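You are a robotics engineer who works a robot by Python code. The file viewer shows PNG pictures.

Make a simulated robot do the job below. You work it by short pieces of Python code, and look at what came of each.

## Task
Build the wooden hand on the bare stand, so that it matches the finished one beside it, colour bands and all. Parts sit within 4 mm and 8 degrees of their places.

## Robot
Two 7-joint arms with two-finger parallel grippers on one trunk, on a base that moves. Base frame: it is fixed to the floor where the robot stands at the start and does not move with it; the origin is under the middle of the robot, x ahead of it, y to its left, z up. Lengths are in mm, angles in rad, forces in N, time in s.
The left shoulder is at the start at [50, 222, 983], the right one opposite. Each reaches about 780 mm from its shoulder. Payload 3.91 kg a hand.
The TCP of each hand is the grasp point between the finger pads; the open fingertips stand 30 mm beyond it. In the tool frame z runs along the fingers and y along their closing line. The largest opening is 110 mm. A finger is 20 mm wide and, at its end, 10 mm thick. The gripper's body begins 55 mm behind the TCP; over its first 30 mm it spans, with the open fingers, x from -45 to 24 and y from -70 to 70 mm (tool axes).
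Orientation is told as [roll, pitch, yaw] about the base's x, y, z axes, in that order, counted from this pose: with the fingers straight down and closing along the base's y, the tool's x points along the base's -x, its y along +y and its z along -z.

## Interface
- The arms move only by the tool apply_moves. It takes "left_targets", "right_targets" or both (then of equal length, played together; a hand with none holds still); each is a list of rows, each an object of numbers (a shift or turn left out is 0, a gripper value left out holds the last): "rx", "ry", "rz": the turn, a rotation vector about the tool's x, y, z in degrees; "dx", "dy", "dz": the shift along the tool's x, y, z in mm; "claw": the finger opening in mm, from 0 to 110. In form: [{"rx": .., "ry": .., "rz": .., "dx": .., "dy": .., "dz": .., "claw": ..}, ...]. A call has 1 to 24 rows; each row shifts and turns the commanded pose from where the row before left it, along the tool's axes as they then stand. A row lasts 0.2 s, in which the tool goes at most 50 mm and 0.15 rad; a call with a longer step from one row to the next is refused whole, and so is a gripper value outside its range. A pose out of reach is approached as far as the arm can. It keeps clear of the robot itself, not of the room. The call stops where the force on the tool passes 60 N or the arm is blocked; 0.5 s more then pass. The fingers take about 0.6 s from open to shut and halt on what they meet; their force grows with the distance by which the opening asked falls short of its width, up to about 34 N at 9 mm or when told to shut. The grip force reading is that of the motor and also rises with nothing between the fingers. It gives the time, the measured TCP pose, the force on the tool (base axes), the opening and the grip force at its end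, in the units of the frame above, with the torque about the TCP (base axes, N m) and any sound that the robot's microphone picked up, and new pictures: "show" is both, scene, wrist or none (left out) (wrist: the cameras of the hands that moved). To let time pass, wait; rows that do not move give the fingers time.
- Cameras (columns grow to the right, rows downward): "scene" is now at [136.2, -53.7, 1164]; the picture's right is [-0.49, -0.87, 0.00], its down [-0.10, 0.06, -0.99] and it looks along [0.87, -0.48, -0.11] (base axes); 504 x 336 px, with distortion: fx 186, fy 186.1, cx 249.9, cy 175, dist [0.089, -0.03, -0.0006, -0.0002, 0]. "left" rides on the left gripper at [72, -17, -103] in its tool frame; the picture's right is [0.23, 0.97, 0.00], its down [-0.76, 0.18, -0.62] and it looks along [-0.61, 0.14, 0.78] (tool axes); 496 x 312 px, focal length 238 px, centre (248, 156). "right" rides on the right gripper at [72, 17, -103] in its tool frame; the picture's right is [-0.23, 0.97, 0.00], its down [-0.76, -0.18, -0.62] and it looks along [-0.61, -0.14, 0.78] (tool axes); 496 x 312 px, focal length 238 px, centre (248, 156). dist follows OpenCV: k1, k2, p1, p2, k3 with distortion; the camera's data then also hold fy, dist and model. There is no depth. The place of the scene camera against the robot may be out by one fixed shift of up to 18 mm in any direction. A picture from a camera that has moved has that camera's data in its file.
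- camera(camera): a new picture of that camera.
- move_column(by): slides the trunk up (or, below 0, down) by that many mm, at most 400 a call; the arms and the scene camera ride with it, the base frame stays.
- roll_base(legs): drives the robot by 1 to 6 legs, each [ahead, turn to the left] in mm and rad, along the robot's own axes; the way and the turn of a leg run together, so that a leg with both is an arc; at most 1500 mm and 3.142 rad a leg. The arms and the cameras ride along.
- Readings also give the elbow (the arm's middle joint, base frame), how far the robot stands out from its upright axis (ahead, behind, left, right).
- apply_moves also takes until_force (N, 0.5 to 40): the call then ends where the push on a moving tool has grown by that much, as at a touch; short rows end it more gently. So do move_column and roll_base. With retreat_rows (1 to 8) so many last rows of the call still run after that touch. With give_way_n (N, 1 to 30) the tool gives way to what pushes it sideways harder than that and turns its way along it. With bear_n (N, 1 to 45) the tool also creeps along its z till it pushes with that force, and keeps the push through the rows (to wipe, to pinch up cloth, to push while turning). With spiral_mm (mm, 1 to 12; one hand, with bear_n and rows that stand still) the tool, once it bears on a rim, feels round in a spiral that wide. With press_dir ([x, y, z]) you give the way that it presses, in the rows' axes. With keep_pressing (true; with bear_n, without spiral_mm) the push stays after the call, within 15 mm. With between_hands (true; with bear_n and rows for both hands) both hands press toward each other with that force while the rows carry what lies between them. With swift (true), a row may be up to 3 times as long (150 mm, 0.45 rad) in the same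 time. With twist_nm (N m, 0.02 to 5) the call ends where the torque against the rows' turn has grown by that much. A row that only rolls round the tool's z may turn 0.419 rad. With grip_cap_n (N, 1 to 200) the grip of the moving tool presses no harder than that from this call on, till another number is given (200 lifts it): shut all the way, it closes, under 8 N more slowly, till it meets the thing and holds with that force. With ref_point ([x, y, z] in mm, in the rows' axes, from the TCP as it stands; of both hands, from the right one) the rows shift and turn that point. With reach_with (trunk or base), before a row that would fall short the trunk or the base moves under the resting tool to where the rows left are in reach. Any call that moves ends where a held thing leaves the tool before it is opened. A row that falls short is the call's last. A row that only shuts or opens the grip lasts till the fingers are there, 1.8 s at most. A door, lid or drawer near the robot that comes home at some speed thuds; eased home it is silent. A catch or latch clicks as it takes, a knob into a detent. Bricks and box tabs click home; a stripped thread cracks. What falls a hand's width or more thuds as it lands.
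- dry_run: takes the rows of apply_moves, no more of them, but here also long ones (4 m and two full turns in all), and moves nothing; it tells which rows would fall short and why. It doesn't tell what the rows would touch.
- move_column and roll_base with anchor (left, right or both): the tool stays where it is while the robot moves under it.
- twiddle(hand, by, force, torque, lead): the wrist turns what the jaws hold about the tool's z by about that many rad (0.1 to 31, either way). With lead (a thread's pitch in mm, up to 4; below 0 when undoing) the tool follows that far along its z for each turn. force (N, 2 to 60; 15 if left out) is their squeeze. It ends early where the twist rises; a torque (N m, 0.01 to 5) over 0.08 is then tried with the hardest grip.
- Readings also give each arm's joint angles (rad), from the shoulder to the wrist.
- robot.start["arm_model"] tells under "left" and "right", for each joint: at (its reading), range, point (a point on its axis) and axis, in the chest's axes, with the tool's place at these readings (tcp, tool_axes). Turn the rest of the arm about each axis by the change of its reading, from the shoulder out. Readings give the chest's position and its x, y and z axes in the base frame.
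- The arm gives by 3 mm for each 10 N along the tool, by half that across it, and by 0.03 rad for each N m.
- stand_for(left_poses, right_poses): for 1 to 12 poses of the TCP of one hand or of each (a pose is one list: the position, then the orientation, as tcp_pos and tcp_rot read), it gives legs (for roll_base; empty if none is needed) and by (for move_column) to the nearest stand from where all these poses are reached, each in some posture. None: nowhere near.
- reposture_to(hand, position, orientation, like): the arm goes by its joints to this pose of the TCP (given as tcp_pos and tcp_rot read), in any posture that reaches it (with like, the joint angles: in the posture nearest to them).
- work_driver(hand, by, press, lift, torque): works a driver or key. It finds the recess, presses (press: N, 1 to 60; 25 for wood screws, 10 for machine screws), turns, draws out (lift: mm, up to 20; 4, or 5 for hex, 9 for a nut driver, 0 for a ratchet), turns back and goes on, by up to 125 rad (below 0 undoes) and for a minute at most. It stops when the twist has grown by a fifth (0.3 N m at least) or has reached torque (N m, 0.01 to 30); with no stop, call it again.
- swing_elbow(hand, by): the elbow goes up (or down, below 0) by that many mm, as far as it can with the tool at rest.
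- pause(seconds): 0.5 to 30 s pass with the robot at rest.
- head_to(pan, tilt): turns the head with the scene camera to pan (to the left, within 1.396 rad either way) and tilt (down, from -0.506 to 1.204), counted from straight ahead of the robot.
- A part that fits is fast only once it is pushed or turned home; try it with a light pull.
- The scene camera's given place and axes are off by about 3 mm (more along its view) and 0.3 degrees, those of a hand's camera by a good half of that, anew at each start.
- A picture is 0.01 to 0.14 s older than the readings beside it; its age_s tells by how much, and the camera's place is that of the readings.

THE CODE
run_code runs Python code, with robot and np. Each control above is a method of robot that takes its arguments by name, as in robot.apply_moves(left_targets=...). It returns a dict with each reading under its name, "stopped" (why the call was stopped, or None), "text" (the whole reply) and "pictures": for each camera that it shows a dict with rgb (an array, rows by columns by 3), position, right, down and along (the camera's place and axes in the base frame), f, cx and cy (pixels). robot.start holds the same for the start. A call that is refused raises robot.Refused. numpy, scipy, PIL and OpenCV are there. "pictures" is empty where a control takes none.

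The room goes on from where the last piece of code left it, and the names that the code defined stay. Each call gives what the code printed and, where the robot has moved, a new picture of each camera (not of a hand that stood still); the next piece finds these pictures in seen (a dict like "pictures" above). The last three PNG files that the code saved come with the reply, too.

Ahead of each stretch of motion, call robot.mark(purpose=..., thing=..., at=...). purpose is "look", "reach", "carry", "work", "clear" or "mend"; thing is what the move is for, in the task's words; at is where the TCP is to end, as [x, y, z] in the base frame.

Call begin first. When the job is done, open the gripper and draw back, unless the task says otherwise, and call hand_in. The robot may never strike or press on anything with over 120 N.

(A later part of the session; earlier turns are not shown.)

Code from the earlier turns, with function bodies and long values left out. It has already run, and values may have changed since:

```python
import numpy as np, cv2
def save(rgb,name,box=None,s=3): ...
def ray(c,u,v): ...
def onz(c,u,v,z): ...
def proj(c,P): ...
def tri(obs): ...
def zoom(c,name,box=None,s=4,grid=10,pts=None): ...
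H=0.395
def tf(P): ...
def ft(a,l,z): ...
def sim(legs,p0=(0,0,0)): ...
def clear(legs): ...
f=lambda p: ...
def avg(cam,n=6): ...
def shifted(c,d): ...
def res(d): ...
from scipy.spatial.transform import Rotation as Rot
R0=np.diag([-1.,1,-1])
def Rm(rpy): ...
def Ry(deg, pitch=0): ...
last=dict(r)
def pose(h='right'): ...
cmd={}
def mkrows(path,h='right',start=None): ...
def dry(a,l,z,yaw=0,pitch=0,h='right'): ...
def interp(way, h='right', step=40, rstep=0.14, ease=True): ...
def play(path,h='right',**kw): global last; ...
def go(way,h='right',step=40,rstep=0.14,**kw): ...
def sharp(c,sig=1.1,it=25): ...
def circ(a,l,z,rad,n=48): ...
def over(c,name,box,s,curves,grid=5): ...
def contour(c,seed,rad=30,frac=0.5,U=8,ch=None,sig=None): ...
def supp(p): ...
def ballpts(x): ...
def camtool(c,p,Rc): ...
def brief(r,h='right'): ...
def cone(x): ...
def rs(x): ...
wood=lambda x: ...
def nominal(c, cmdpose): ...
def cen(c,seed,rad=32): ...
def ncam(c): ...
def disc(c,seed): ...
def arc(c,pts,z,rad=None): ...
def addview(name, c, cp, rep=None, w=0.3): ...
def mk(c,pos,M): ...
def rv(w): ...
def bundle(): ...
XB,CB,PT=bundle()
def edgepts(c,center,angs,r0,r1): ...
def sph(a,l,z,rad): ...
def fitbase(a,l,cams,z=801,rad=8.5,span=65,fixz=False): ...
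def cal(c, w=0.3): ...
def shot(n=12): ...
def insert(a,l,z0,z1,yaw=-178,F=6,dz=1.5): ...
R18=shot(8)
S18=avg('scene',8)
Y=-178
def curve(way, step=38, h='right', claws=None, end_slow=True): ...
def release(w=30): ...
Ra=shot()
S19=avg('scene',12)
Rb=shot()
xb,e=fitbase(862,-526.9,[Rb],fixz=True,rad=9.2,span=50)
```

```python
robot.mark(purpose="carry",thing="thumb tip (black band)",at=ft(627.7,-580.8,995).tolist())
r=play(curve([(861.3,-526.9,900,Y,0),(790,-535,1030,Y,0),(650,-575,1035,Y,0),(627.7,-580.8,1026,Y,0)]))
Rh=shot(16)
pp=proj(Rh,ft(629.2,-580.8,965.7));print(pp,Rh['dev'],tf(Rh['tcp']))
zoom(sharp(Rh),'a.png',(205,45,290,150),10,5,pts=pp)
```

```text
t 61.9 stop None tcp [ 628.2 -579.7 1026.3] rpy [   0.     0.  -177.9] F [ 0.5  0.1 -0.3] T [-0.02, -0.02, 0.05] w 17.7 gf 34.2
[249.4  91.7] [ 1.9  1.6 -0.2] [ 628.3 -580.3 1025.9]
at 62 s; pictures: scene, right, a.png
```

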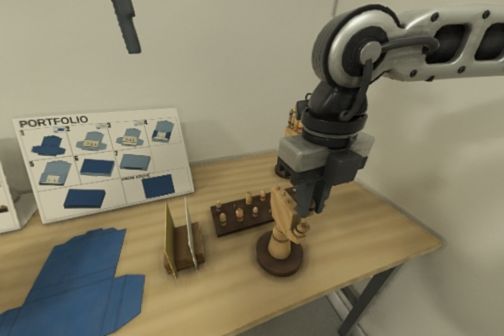

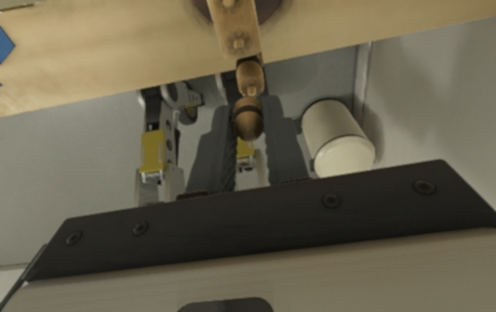

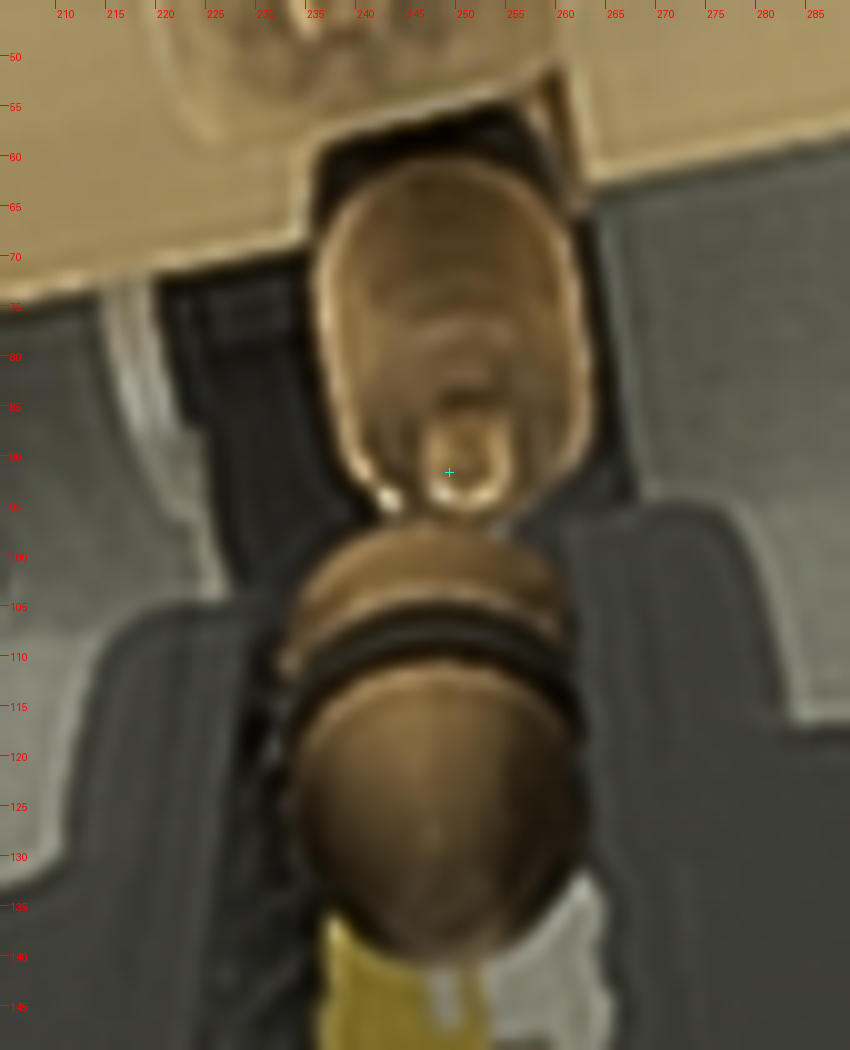

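```python
def place(Rh,uv,ztop,inh,zseat,F=6):
    P=tf(onz(Rh,*uv,ztop)); d=P[:2]-(tf(Rh['tcp'])[:2]+inh); c=tf(cmd['right'][0]); a,l=c[:2]+d
    print('peg',P,'shift',d,'->',round(a,1),round(l,1))
    zs=[c[2]-3,(c[2]-3+zseat+14)/2,zseat+14,zseat+11]+list(np.arange(zseat+9,zseat-8,-1.5))
    r=play([(ft(a,l,z),Ry(Y),0) for z in zs],until_force=F)
    if cmd['right'] is None:
        cc=avg('right',1); zc=(tf(pose()[0])[2]+tf(cc['position'])[2]-103.3)/2
        cmd['right']=(ft(a,l,zc),Ry(Y)); print('z',round(zc,1))
    return r
r=place(Rh,(251.2,91.3),965.7,np.array([1.6,0.3]),994.5)
Rp=shot(8);Sp=avg('scene',8)
zoom(sharp(Rp),'a.png',(170,20,330,180),5,10)
zoom(sharp(Sp,0.9,20),'b.png',(260,165,330,280),8,5)
```

```text
peg [ 629.3 -582.1  965.7] shift [-0.6 -2.1] -> 627.1 -582.9
t 64.7 stop stopped in row 10 (right hand): the force on the tool changed by as much as was asked; the commanded pose now lies on the row's line, as far along as the tool got tcp [ 629.1 -582.3  999.2] rpy [   0.     0.  -177.9] F [ 1.   0.9 -1.1] T [0.01, -0.05, 0.0] w 17.7 gf 33.9
   ["stopped in row 10 (right hand): the force on the tool changed by as much as was asked; the commanded pose now lies on the row's line, as far along as the tool got"]
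z 999.7
at 65 s; pictures: scene, right, a.png, b.png
```

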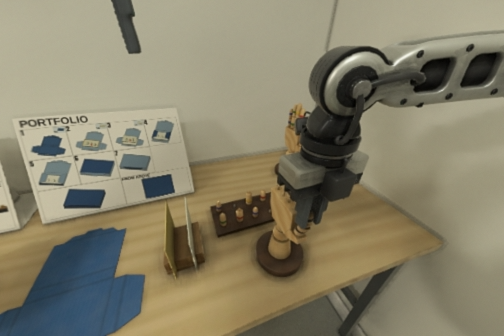

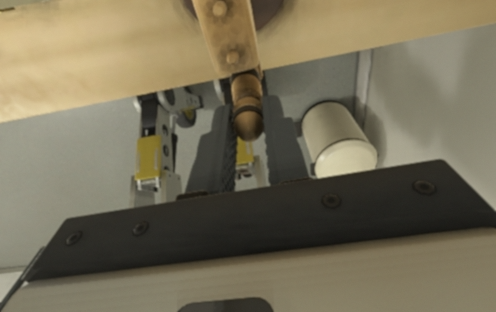

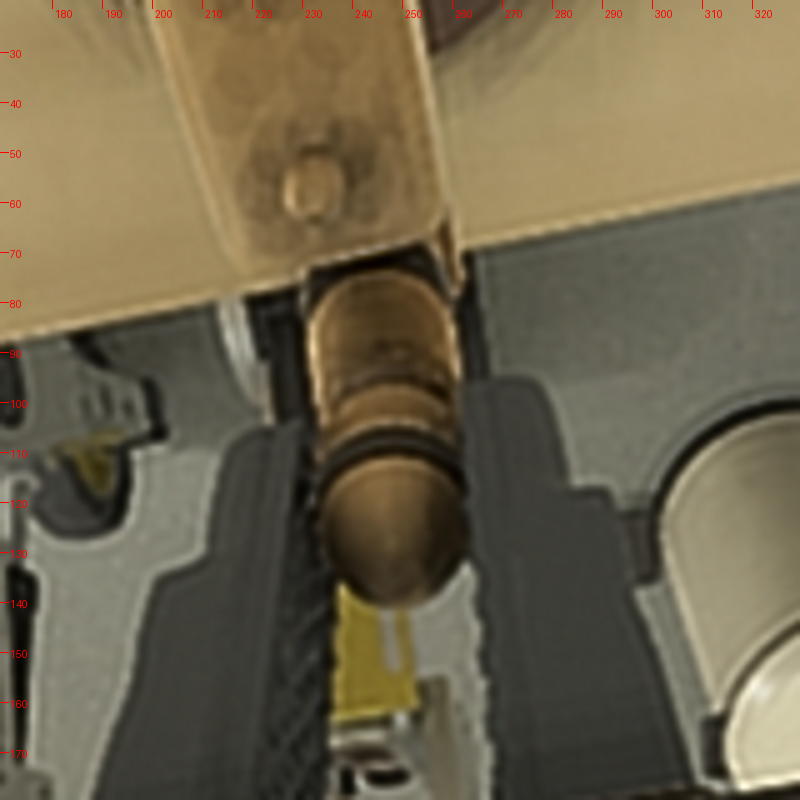

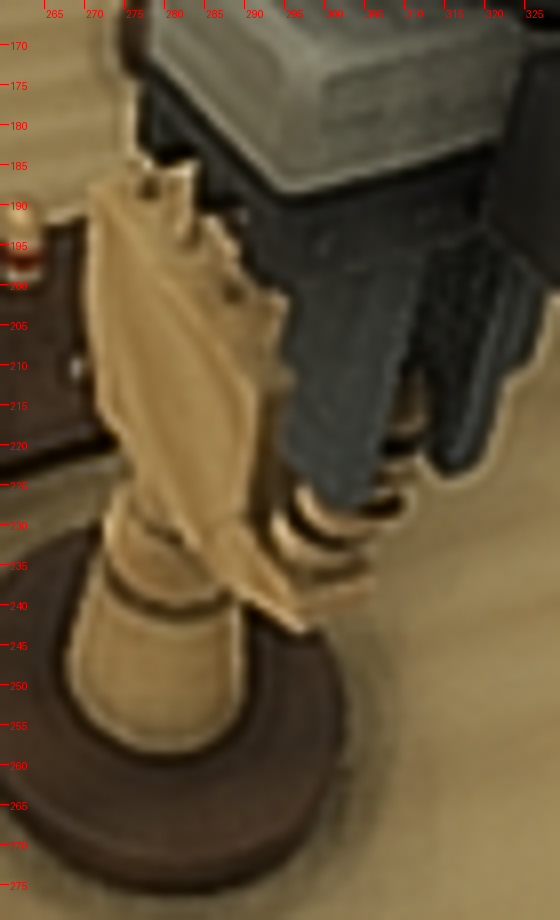

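```python
c=tf(cmd['right'][0])
robot.mark(purpose="work",thing="thumb tip (black band)",at=ft(c[0],c[1],995).tolist())
r=insert(c[0]+0.3,c[1]+0.3,c[2]-1.2,c[2]-9,F=12,dz=1.2)
Rp=shot(8);Sp=avg('scene',8)
zoom(sharp(Rp),'a.png',(170,20,330,180),5,10)
zoom(sharp(Sp,0.9,20),'b.png',(260,165,330,280),8,5)
```

```text
t 66.4 stop None tcp [ 628.4 -581.8  995.8] rpy [  -0.1    0.  -177.8] F [-0.9  1.4  6.9] T [0.05, 0.04, 0.01] w 17.6 gf 34.3
   ['heard: snap']
at 66 s; pictures: scene, right, a.png, b.png
```

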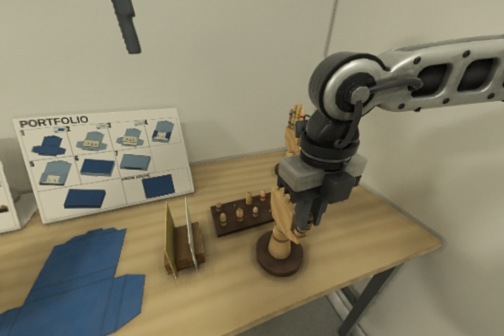

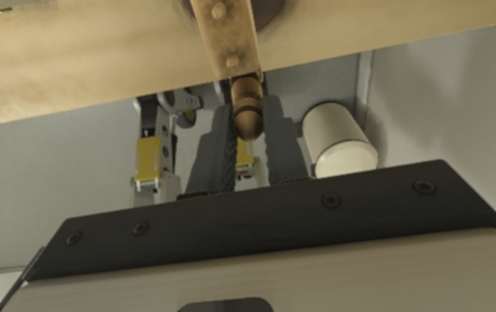

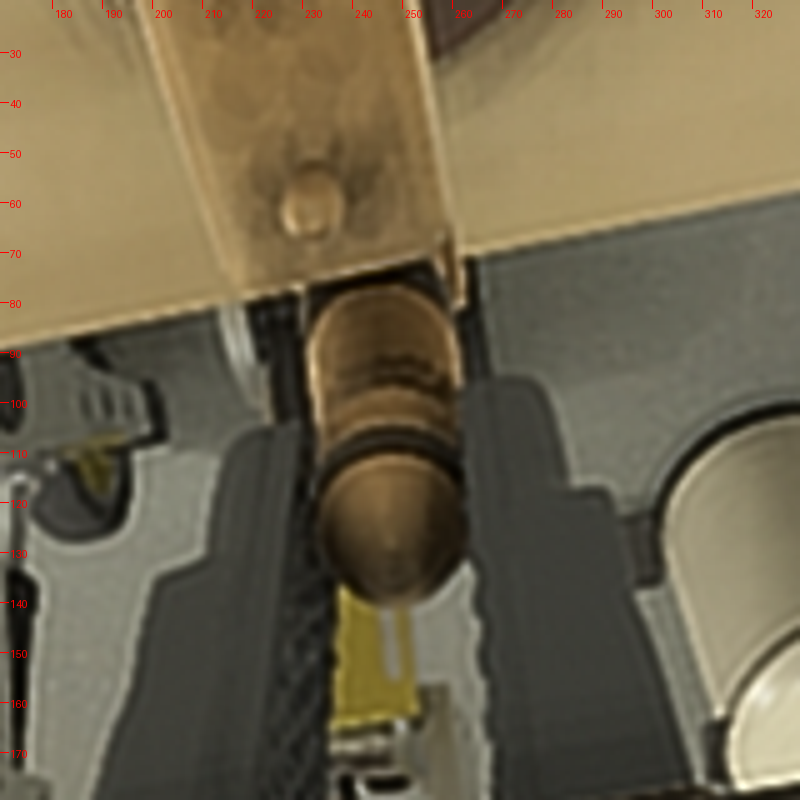

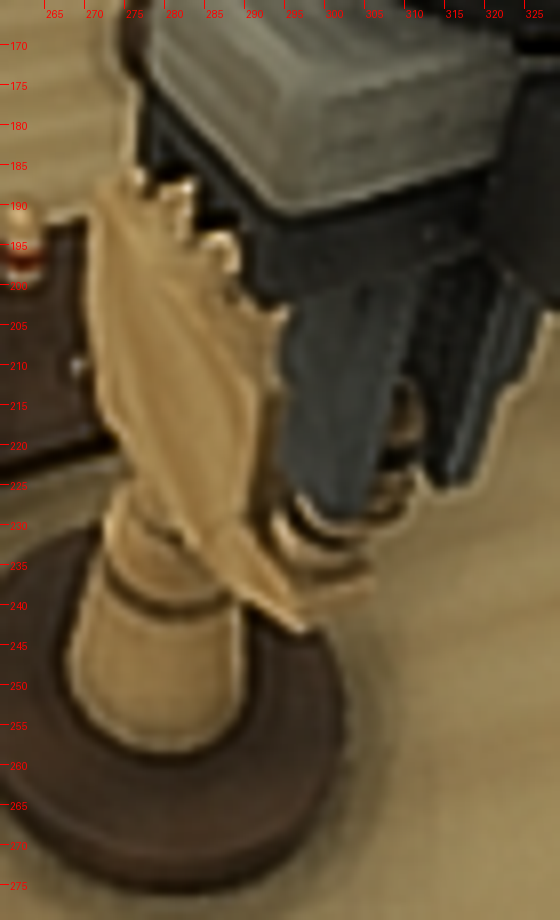

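```python
def letgo(thing,ztop,w=30):
    c=tf(cmd['right'][0])
    robot.mark(purpose="clear",thing=thing,at=ft(c[0],c[1],ztop).tolist())
    zs=[c[2]+1,c[2]+4]; 
    while zs[-1]<ztop-1: zs.append(min(ztop,zs[-1]+ (12 if len(zs)==2 else 26)))
    return play([(ft(c[0],c[1],z),Ry(Y),w) for z in zs])
def pick(thing,a,l,via,z=832,rad=9):
    robot.mark(purpose="reach",thing=thing,at=ft(a,l,z).tolist())
    path=curve([(*v,Y,30) for v in via]+[(a,l,905,Y,30),(a,l,z,Y,30)])
    r=play(path)
    if r['stopped']: return None
    Ra=shot(); xa,e=fitbase(a,l,[Ra],fixz=True,rad=rad,span=50); print('before',xa,e,xa[:2]-tf(Ra['tcp'])[:2],'elbow',tf(last['right_elbow']))
    if np.abs(xa[:2]-[a,l]).max()>4: zoom(sharp(Ra),'a.png',(170,40,330,190),6,10); return None
    r=play([(cmd['right'][0],Ry(Y),0)])
    Rb=shot(); xb,e=fitbase(a,l,[Rb],fixz=True,rad=rad,span=50); inh=xb[:2]-tf(Rb['tcp'])[:2]; print('held',xb,e,inh)
    zoom(sharp(Rb),'a.png',(190,60,310,185),6,5)
    return inh
r=letgo("thumb tip (black band)",1028)
inh=pick("index finger's lower part (red band)",825.5,-513.3,[(660,-570,1035),(775,-525,1020)])
```

```text
t 68.3 stop None tcp [ 628.9 -582.4 1029.2] rpy [  -0.1    0.  -178. ] F [-0.9  0.   0.3] T [0.03, 0.02, 0.03] w 29.7 gf 0.1
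t 71.4 stop None tcp [ 825.8 -513.6  832.2] rpy [  -0.1    0.  -178. ] F [-0.6 -0.3  0.2] T [0.01, -0.01, 0.01] w 29.7 gf 0.1
before [ 827.4 -512.2  801.     9.6] 0.2 [1.2 1.2] elbow [ 638.1 -704.1 1130. ]
t 71.9 stop None tcp [ 825.8 -513.2  832.4] rpy [  -0.2    0.  -178. ] F [1.  1.3 0.1] T [0.03, -0.01, -0.02] w 17.0 gf 33.8
held [ 827.7 -512.9  801.     9.3] 0.18 [1.5 0.3]
at 72 s; pictures: scene, right, a.png
```

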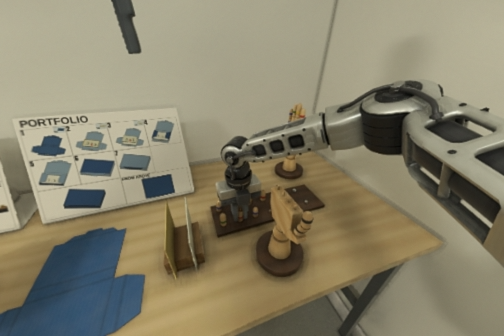

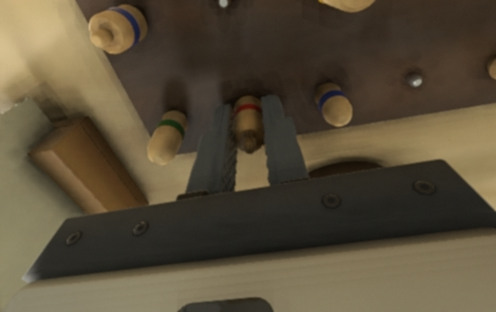

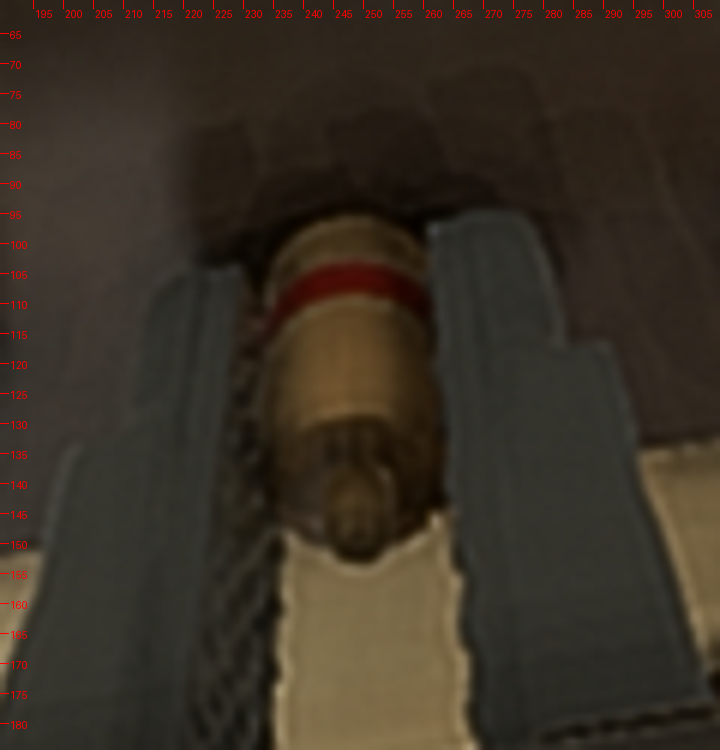

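```python
print(tf(onz(shot(2),248.7,147.5,842.6)))
def carry(thing,pa,pl,ztop,inh,zseat,via,hov=32):
    c=tf(cmd['right'][0]); a,l=pa-inh[0],pl-inh[1]
    robot.mark(purpose="carry",thing=thing,at=ft(a,l,zseat).tolist())
    r=play(curve([(c[0],c[1],905,Y,0)]+[(*v,Y,0) for v in via]+[(a,l,zseat+hov,Y,0)]))
    Rh=shot(16); pp=proj(Rh,ft(pa,pl,ztop)); print(pp,Rh['dev'],tf(Rh['tcp']))
    zoom(sharp(Rh),'a.png',(205,45,290,150),10,5,pts=pp); return Rh
inh=np.array([1.2,0.2])
Rh=carry("index finger's lower part (red band)",664.6,-579.5,976.5,inh,1006.5,[(780,-535,1040),(685,-574,1046)])
```

```text
[ 829.5 -513.6  842.6]
t 74.8 stop None tcp [ 662.8 -579.5 1040.3] rpy [  -0.1    0.  -178. ] F [-0.3 -0.1 -0.9] T [0.0, 0.01, 0.0] w 17.0 gf 34.2
[248.9  90.5] [0.4 1.4 1.3] [ 663.5 -579.3 1038.9]
at 75 s; pictures: scene, right, a.png
```

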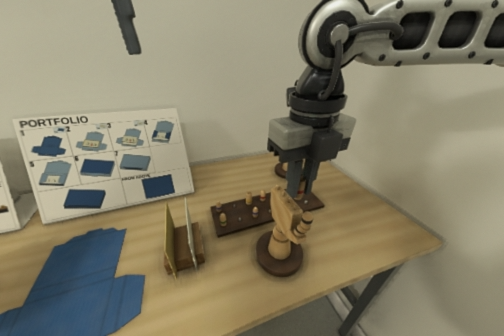

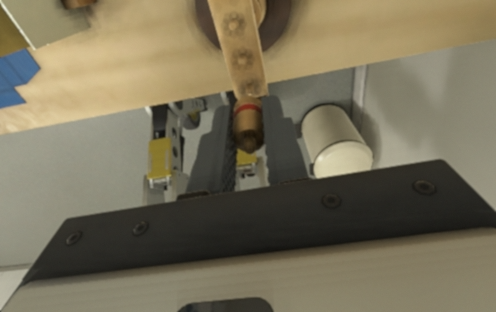

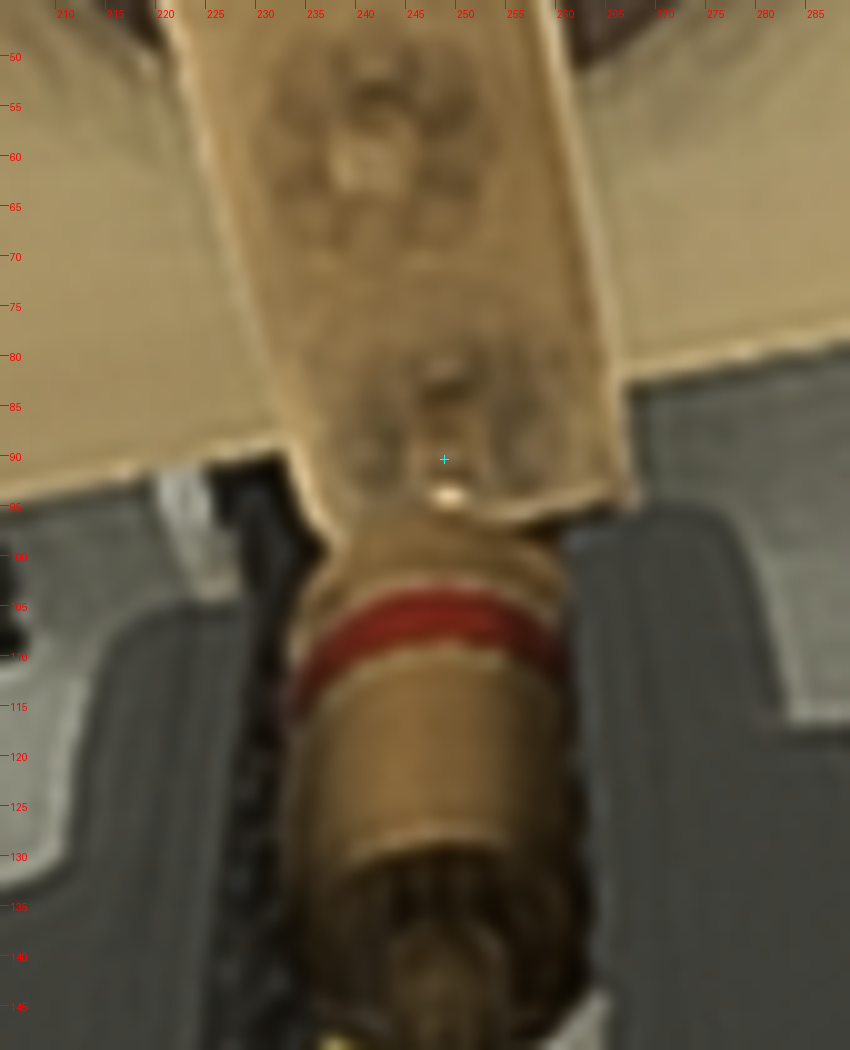

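```python
def place(Rh,uv,ztop,inh,zseat,F=14,gain=0.8):
    P=tf(onz(Rh,*uv,ztop)); d=P[:2]-(tf(Rh['tcp'])[:2]+inh); c=tf(cmd['right'][0]); a,l=c[:2]+d*gain
    print('peg',P,'shift',d,'->',round(a,1),round(l,1))
    zs=[c[2]-4,(c[2]-4+zseat+15)/2,zseat+15,zseat+11.5]+list(np.arange(zseat+9,zseat-4,-1.5))
    r=play([(ft(a,l,z),Ry(Y),0) for z in zs],until_force=F)
    cc=avg('right',1); zc=(tf(pose()[0])[2]+tf(cc['position'])[2]-103.3)/2; print('z',round(zc,1))
    if cmd['right'] is None: cmd['right']=(ft(a,l,zc),Ry(Y))
    Rp=shot(6);Sp=avg('scene',8)
    zoom(sharp(Rp),'a.png',(170,20,330,180),4,10)
    zoom(sharp(Sp,0.9,20),'b.png',(255,140,330,260),7,5)
    return r
r=place(Rh,(249.2,91.3),976.5,np.array([1.5,0.2]),1006.5)
```

```text
peg [ 663.9 -579.6  976.5] shift [-1.1 -0.5] -> 662.5 -580.1
t 77.7 stop None tcp [ 664.1 -579.5 1008.5] rpy [   0.1    0.2 -177.9] F [ 0.6 -2.   9.5] T [-0.12, 0.02, 0.01] w 17.0 gf 34.1
   ['heard: snap']
z 1008.9
at 78 s; pictures: scene, right, a.png, b.png
```

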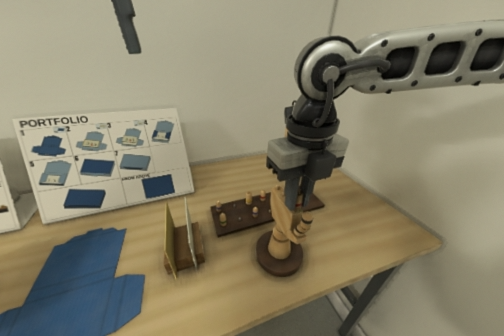

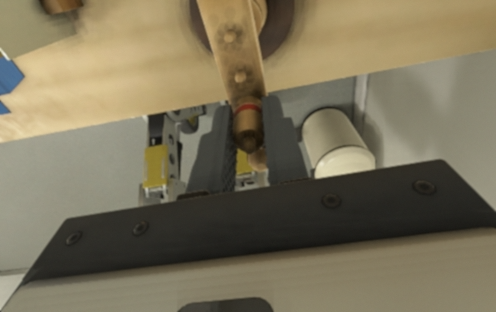

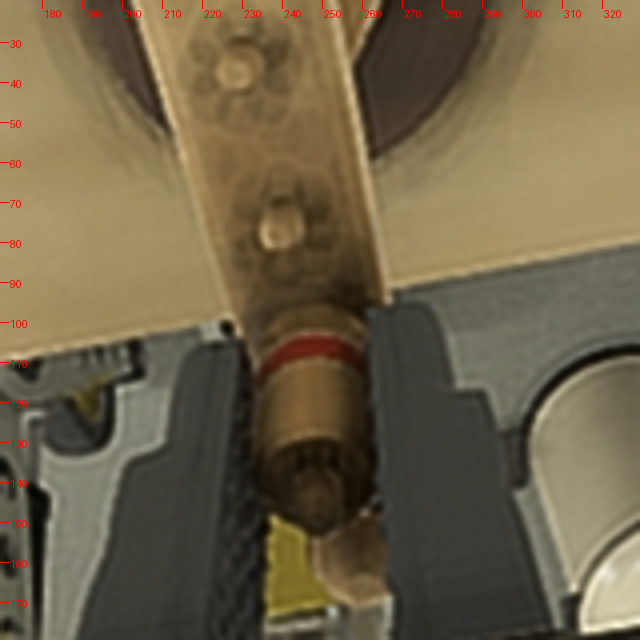

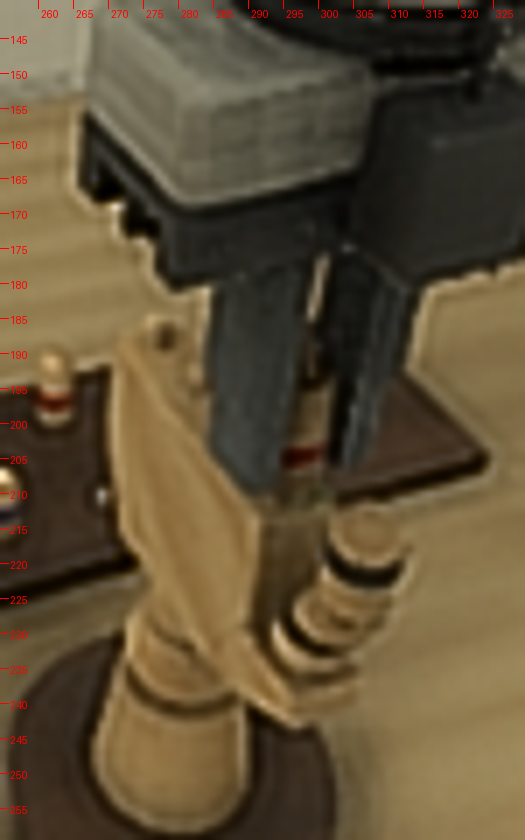

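```python
r=letgo("index finger's lower part (red band)",1056)
inh=pick("middle finger's lower part (yellow band)",887,-561.5,[(700,-576,1060),(800,-566,1020)])
if inh is not None:
    Rg=shot(6); zoom(sharp(Rg),'b.png',(190,60,310,185),6,5)
    Rh=carry("middle finger's lower part (yellow band)",686.5,-578.8,976.5,inh,1006.5,[(800,-566,1030),(712,-577,1044)])
```

```text
t 79.8 stop None tcp [ 664.3 -579.7 1055.8] rpy [   0.2    0.1 -177.8] F [-1.1 -0.1 -1. ] T [0.01, -0.01, 0.0] w 30.3 gf 0.1
t 82.9 stop None tcp [ 887.5 -561.7  832.7] rpy [   0.1    0.1 -177.8] F [ 0.6  0.7 -1.1] T [0.0, 0.0, 0.0] w 30.3 gf 0.0
before [ 889.9 -561.2  801.     9.3] 0.15 [ 2.2 -0.2] elbow [ 647.6 -695.3 1108.5]
t 83.4 stop None tcp [ 887.5 -561.5  832.5] rpy [   0.1    0.1 -177.8] F [-1.2 -0.8 -0.2] T [-0.01, 0.03, 0.02] w 18.1 gf 34.1
held [ 889.3 -561.   801.     9.5] 0.18 [ 1.6 -0.1]
t 86.2 stop None tcp [ 686.1 -577.8 1037.6] rpy [   0.2    0.1 -177.8] F [-0.8 -0.4  0.8] T [0.03, -0.01, 0.01] w 18.1 gf 33.9
[249.1  91.3] [ 2.8  0.9 -0.4] [ 685.7 -578.4 1038.4]
at 86 s; pictures: scene, right, b.png, a.png
```

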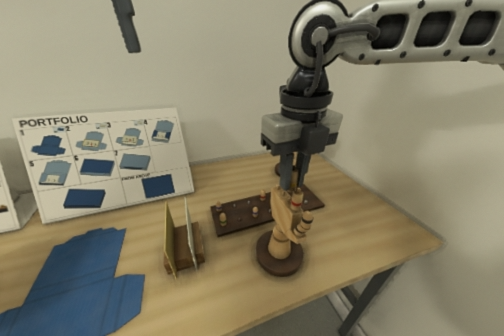

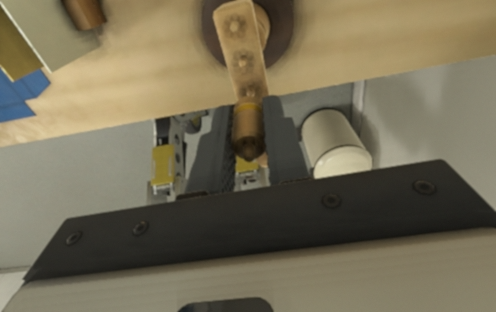

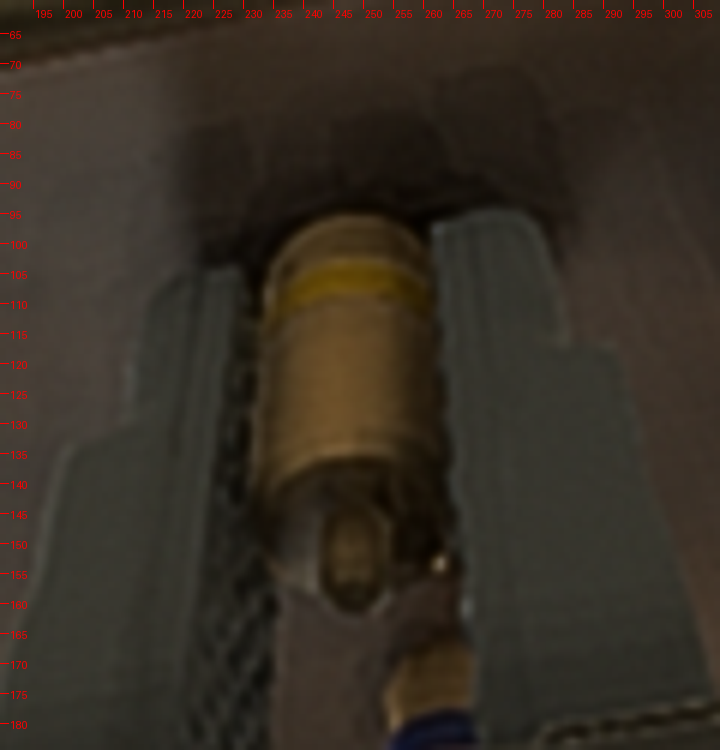

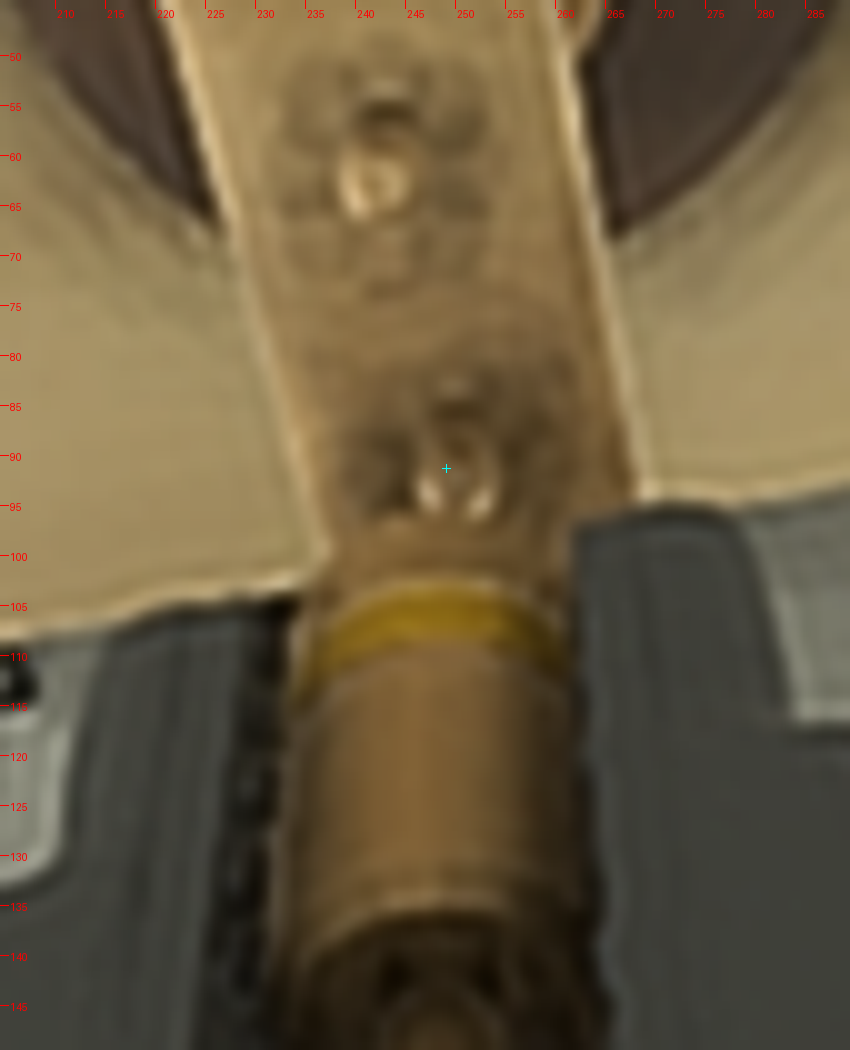

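```python
r=place(Rh,(250.2,92.8),976.5,inh,1006.5)
```

```text
peg [ 685.2 -579.4  976.5] shift [-2.1 -0.8] -> 683.2 -579.3
t 89.1 stop None tcp [ 685.9 -578.5 1009.7] rpy [  -0.1    0.4 -177.8] F [ 2.7 -2.9 10.2] T [-0.04, 0.03, 0.07] w 18.1 gf 34.1
   ['heard: snap']
z 1009.7
at 89 s; pictures: scene, right, a.png, b.png
```

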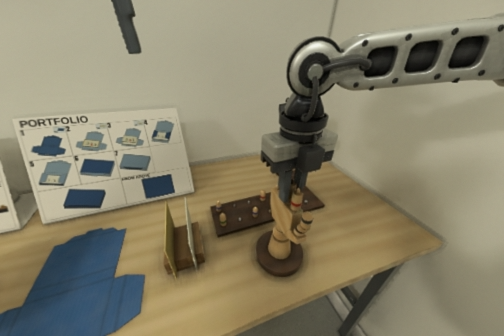

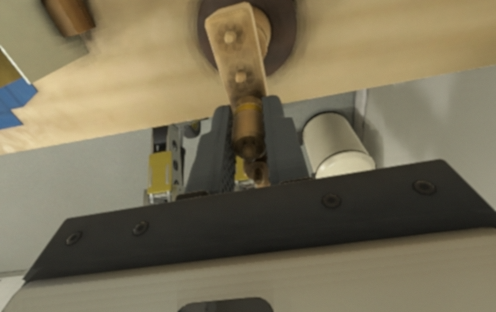

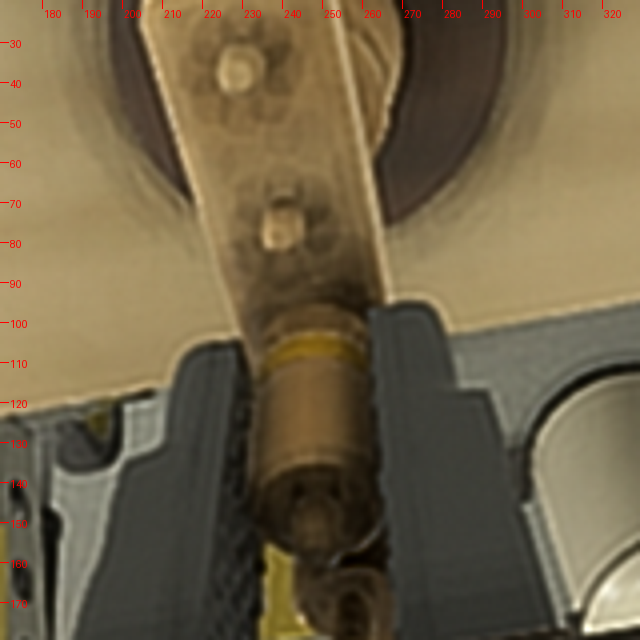

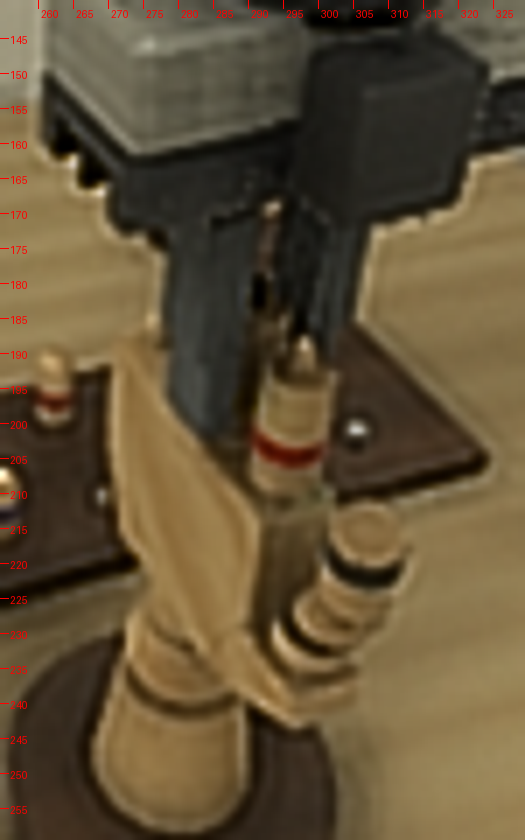

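```python
r=letgo("middle finger's lower part (yellow band)",1062)
inh=pick("ring finger's lower part (green band)",889,-661,[(720,-592,1066),(810,-635,1015)])
if inh is not None:
    Rg=shot(6); zoom(sharp(Rg),'b.png',(190,60,310,185),6,5)
    Rh=carry("ring finger's lower part (green band)",708.3,-578.3,978.3,inh,1007,[(810,-635,1025),(732,-588,1044)])
```

```text
t 91.2 stop None tcp [ 683.2 -579.2 1062.7] rpy [   0.     0.4 -177.7] F [-0.6  0.4  0. ] T [0.01, 0.02, 0.0] w 29.9 gf 0.1
t 94.2 stop None tcp [ 890.9 -660.7  832.7] rpy [   0.     0.1 -178. ] F [0.2 0.6 0.4] T [0.01, -0.03, 0.02] w 29.9 gf 0.0
before [ 888.2 -662.   801.     9.1] 0.17 [-1.8 -1.2] elbow [ 628.5 -740.9 1109.3]
t 94.8 stop None tcp [ 891.4 -660.4  832.3] rpy [   0.     0.2 -178. ] F [1.6 0.2 0.7] T [0.01, -0.03, 0.01] w 16.8 gf 34.1
held [ 888.9 -661.3  801.     8.9] 0.78 [-1.2 -0.2]
t 97.6 stop None tcp [ 710.6 -579.6 1041.4] rpy [   0.     0.2 -178. ] F [-0.1  0.2  0.4] T [0.02, -0.01, 0.0] w 16.8 gf 33.8
[249.2  95.1] [ 1.5 -1.   0.8] [ 710.  -578.4 1039.2]
at 98 s; pictures: scene, right, b.png, a.png
```

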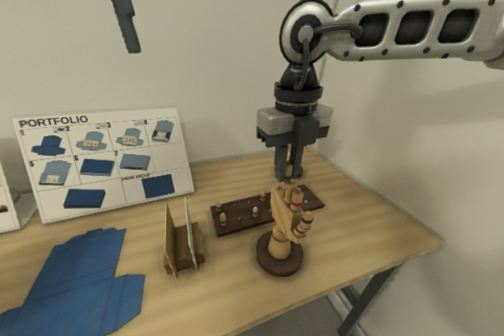

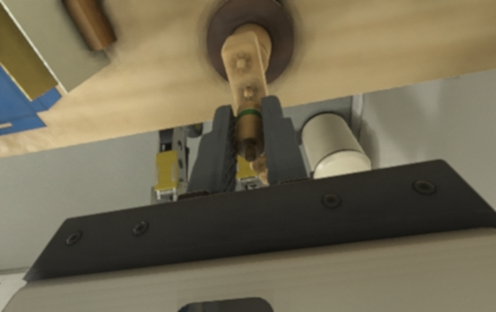

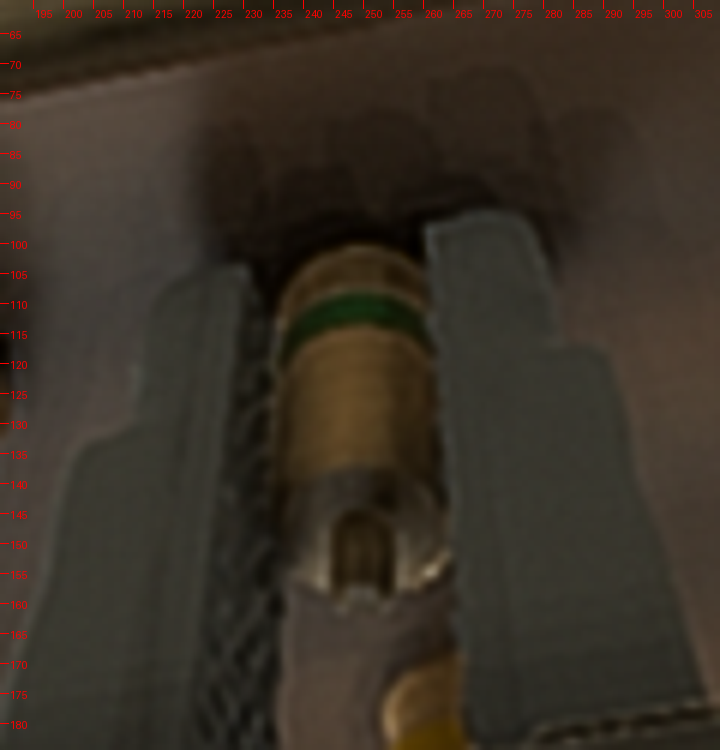

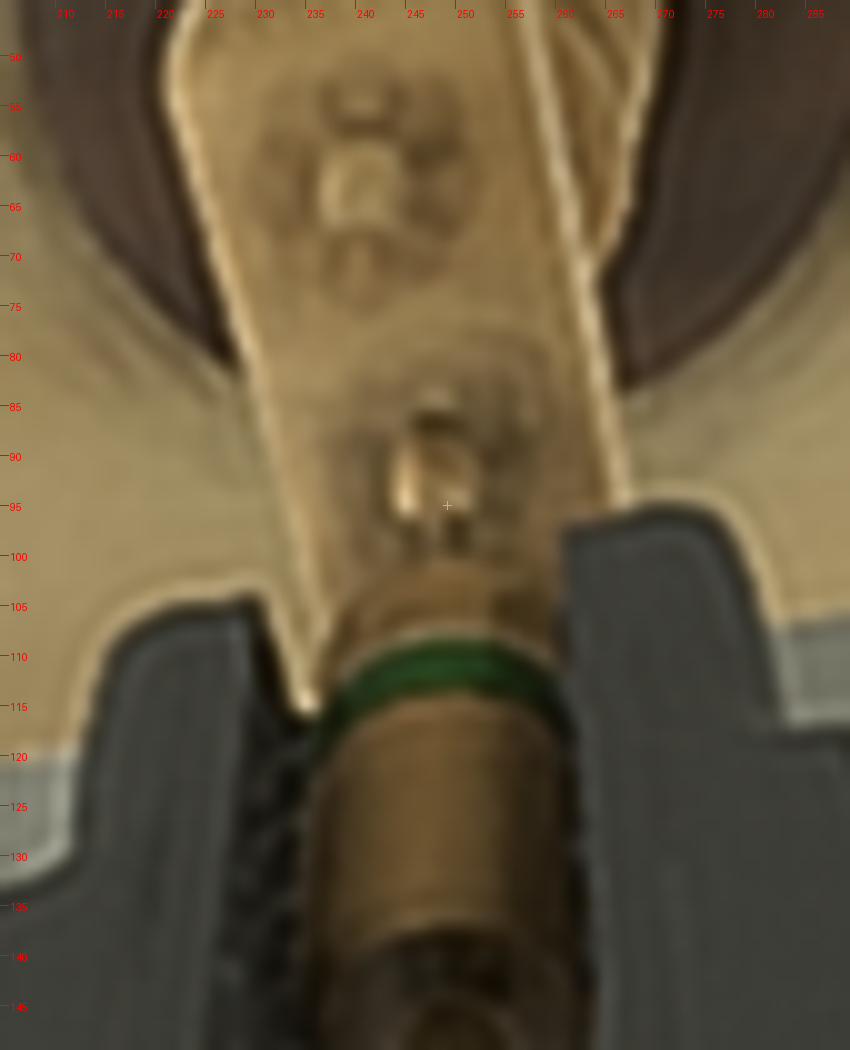

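```python
r=place(Rh,(248,94.2),978.3,np.array([-1.5,0.0]),1007)
```

```text
peg [ 709.1 -577.5  978.3] shift [0.7 0.9] -> 710.1 -577.4
t 100.5 stop None tcp [ 712.2 -576.3 1009.8] rpy [   0.1    0.3 -177.8] F [-1.3 -2.5 10. ] T [-0.08, 0.12, 0.03] w 16.7 gf 33.8
   ['heard: snap']
z 1009.5
at 101 s; pictures: scene, right, a.png, b.png
```

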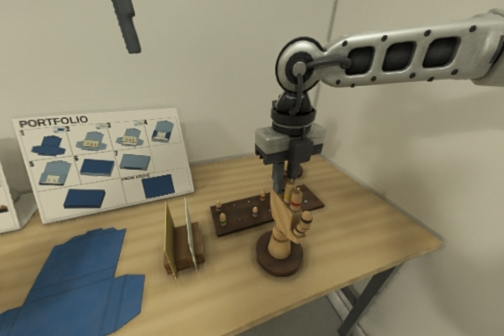

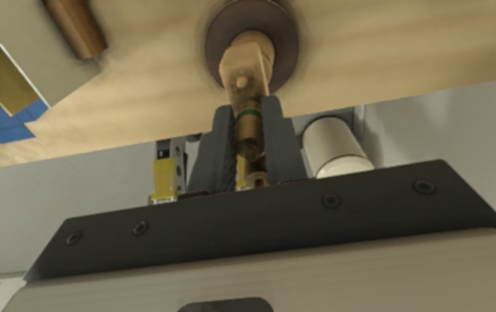

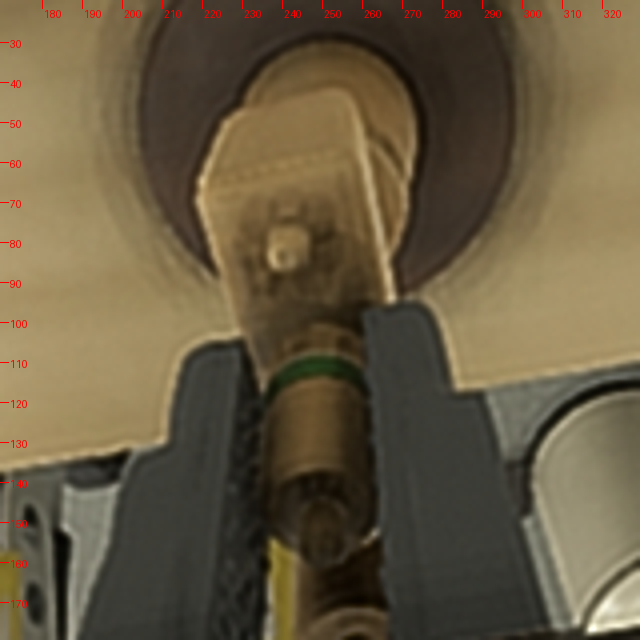

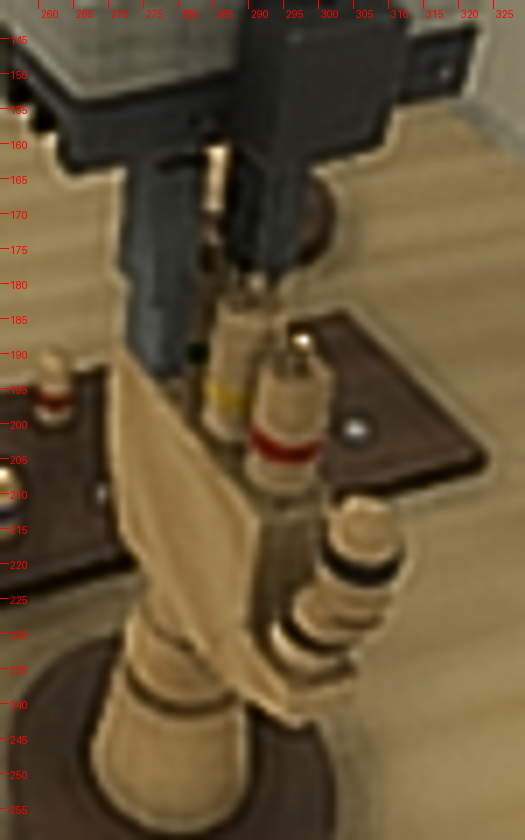

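```python
print(tf(last['chest position']),last['trunk travel left (down, up)'],tf(last['right_elbow']))
ch=np.array(last['chest position']); CA=np.array(last['chest axes'])
Sh=tf(ch+CA.T@np.array([50,-222.2,0])); print(Sh)
def frame(S,W):
    u=(W-S)/np.linalg.norm(W-S); up=np.array([0,0,1.])-u[2]*u; up/=np.linalg.norm(up); return u,up,np.cross(u,up)
for tcp,el in [((861,-527,831),(646.1,-694.2,1116.5)),((825.5,-513,832),(638.1,-704.1,1130)),((887,-561.5,832),(647.6,-695.3,1108.5)),((889,-661,832),(628.5,-740.9,1109.3)),((824,-612,895),(600.8,-780.1,1152.8)),((622,-612,1002),(481.1,-862.4,1196.2)),(tf(pose()[0]),tf(last['right_elbow']))]:
    W=np.array(tcp)+[0,0,190];E=np.array(el);u,up,rt=frame(Sh,W);d=E-Sh
    print(np.linalg.norm(d).round(),np.linalg.norm(W-E).round(),np.linalg.norm(W-Sh).round(),np.degrees(np.arctan2(d@up,d@rt)).round())
def elbow(S,W,sw):
    D=np.linalg.norm(W-S);x=(D*D+302**2-291**2)/(2*D);rr=np.sqrt(max(0,302**2-x*x));u,up,rt=frame(S,W)
    return S+u*x+rr*(np.sin(np.radians(sw))*up+np.cos(np.radians(sw))*rt)
def segd(P,A_,B_):
    t=np.clip((P-A_)@(B_-A_)/((B_-A_)@(B_-A_)),0,1);return np.linalg.norm(A_+t*(B_-A_)-P)
prox=[np.array(p) for p in [(664,-580,1019),(686,-579,1023),(708,-578,1020)]]
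tips=[np.array((708,-578,1054.))]
for name,tcp,ob in [('blue prox',(886,-463,832),prox),('green tip',(826,-463,832),prox),('blue tip',(827,-562,832),prox+tips),('red tip',(887,-611,832),prox+tips),('yellow tip',(828,-662,832),prox+tips)]:
    for dz in (0,60,100):
        S_=Sh+[0,0,dz];W=np.array(tcp)+[0,0,190.]
        print(name,dz,round(np.linalg.norm(W-S_)),[round(min(segd(P,elbow(S_,W,sw),W) for P in ob)) for sw in (20,30,45,70)])
```

```text
[ 307.6 -387.1 1103.3] [-345.0, 137.0] [ 543.9 -811.5 1217.7]
[ 360.9 -608.5 1103.3]
298.0 289.0 513.0 23.0
294.0 289.0 481.0 25.0
300.0 288.0 534.0 23.0
299.0 286.0 537.0 25.0
299.0 288.0 463.0 19.0
296.0 287.0 276.0 11.0
296.0 290.0 366.0 17.0
blue prox 0 551 [60, 71, 87, 109]
blue prox 60 563 [75, 85, 99, 118]
blue prox 100 574 [84, 93, 104, 120]
green tip 0 494 [59, 71, 89, 113]
green tip 60 507 [71, 83, 100, 121]
green tip 100 520 [79, 90, 105, 125]
blue tip 0 475 [70, 69, 67, 66]
blue tip 60 489 [70, 70, 72, 74]
blue tip 100 502 [69, 71, 73, 77]
red tip 0 532 [108, 106, 103, 93]
red tip 60 545 [106, 106, 105, 100]
red tip 100 556 [102, 103, 103, 100]
yellow tip 0 477 [134, 132, 127, 115]
yellow tip 60 491 [133, 131, 128, 119]
yellow tip 100 504 [131, 130, 128, 120]
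at 101 s; pictures: none, as the robot has not moved
```

```python
Sx=dict(CB['S'],rgb=S19['rgb']);E=np.array((646.1,-694.2,1116.5));W=np.array((861,-527,1021.))
u,up,rt=frame(E,W);cv=[np.array([ft(*E),ft(*W)])]
for t in (0,.2,.4,.6,.8,1):
    cv.append(np.array([ft(*(E+t*(W-E)+40*(np.cos(x)*up+np.sin(x)*rt))) for x in np.linspace(0,6.3,30)]))
over(Sx,'a.png',(210,70,440,200),5,cv,10)
```

```text
at 101 s; pictures: a.png
```

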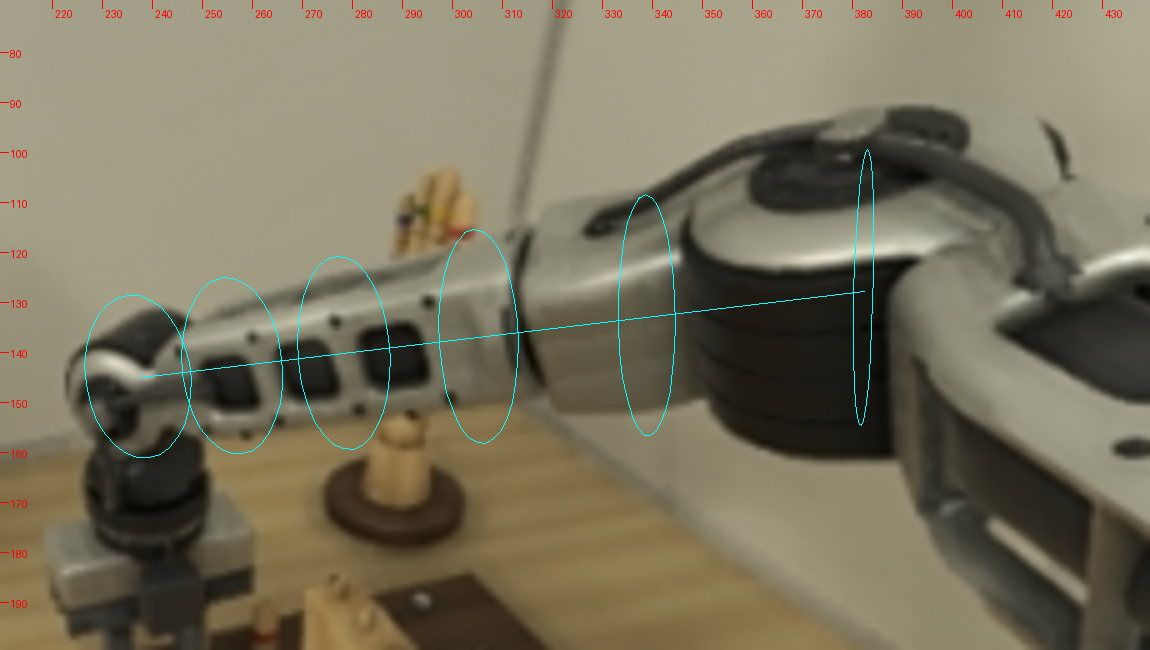

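```python
c=tf(cmd['right'][0])
robot.mark(purpose="clear",thing="ring finger's lower part (green band)",at=ft(c[0],c[1],c[2]+60).tolist())
r=play([(ft(c[0],c[1],c[2]+1),Ry(Y),30),(ft(c[0],c[1],c[2]+4),Ry(Y),30)])
ch0=np.array(last['chest position'])
last=robot.move_column(by=55); brief(last); print(np.array(last['chest position'])-ch0)
cmd['right']=(cmd['right'][0]+[0,0,55],Ry(Y))
print(tf(cmd['right'][0]),dry(886,-463,832,Y))
```

```text
t 102.1 stop None tcp [ 710.5 -576.6 1009.5] rpy [   0.     0.3 -177.8] F [-0.4 -0.1 -0.2] T [0.03, -0.01, -0.06] w 29.7 gf 0.0
t 103.4 stop None tcp [ 711.6 -577.1 1063.2] rpy [   0.     0.3 -177.8] F [-0.1 -0.7 -0.2] T [-0.03, 0.02, 0.01] w 29.7 gf 0.0
[ 0.8  0.7 53.9]
[ 710.1 -577.4 1063. ] every row is in reach
at 103 s; pictures: scene, right, left
```

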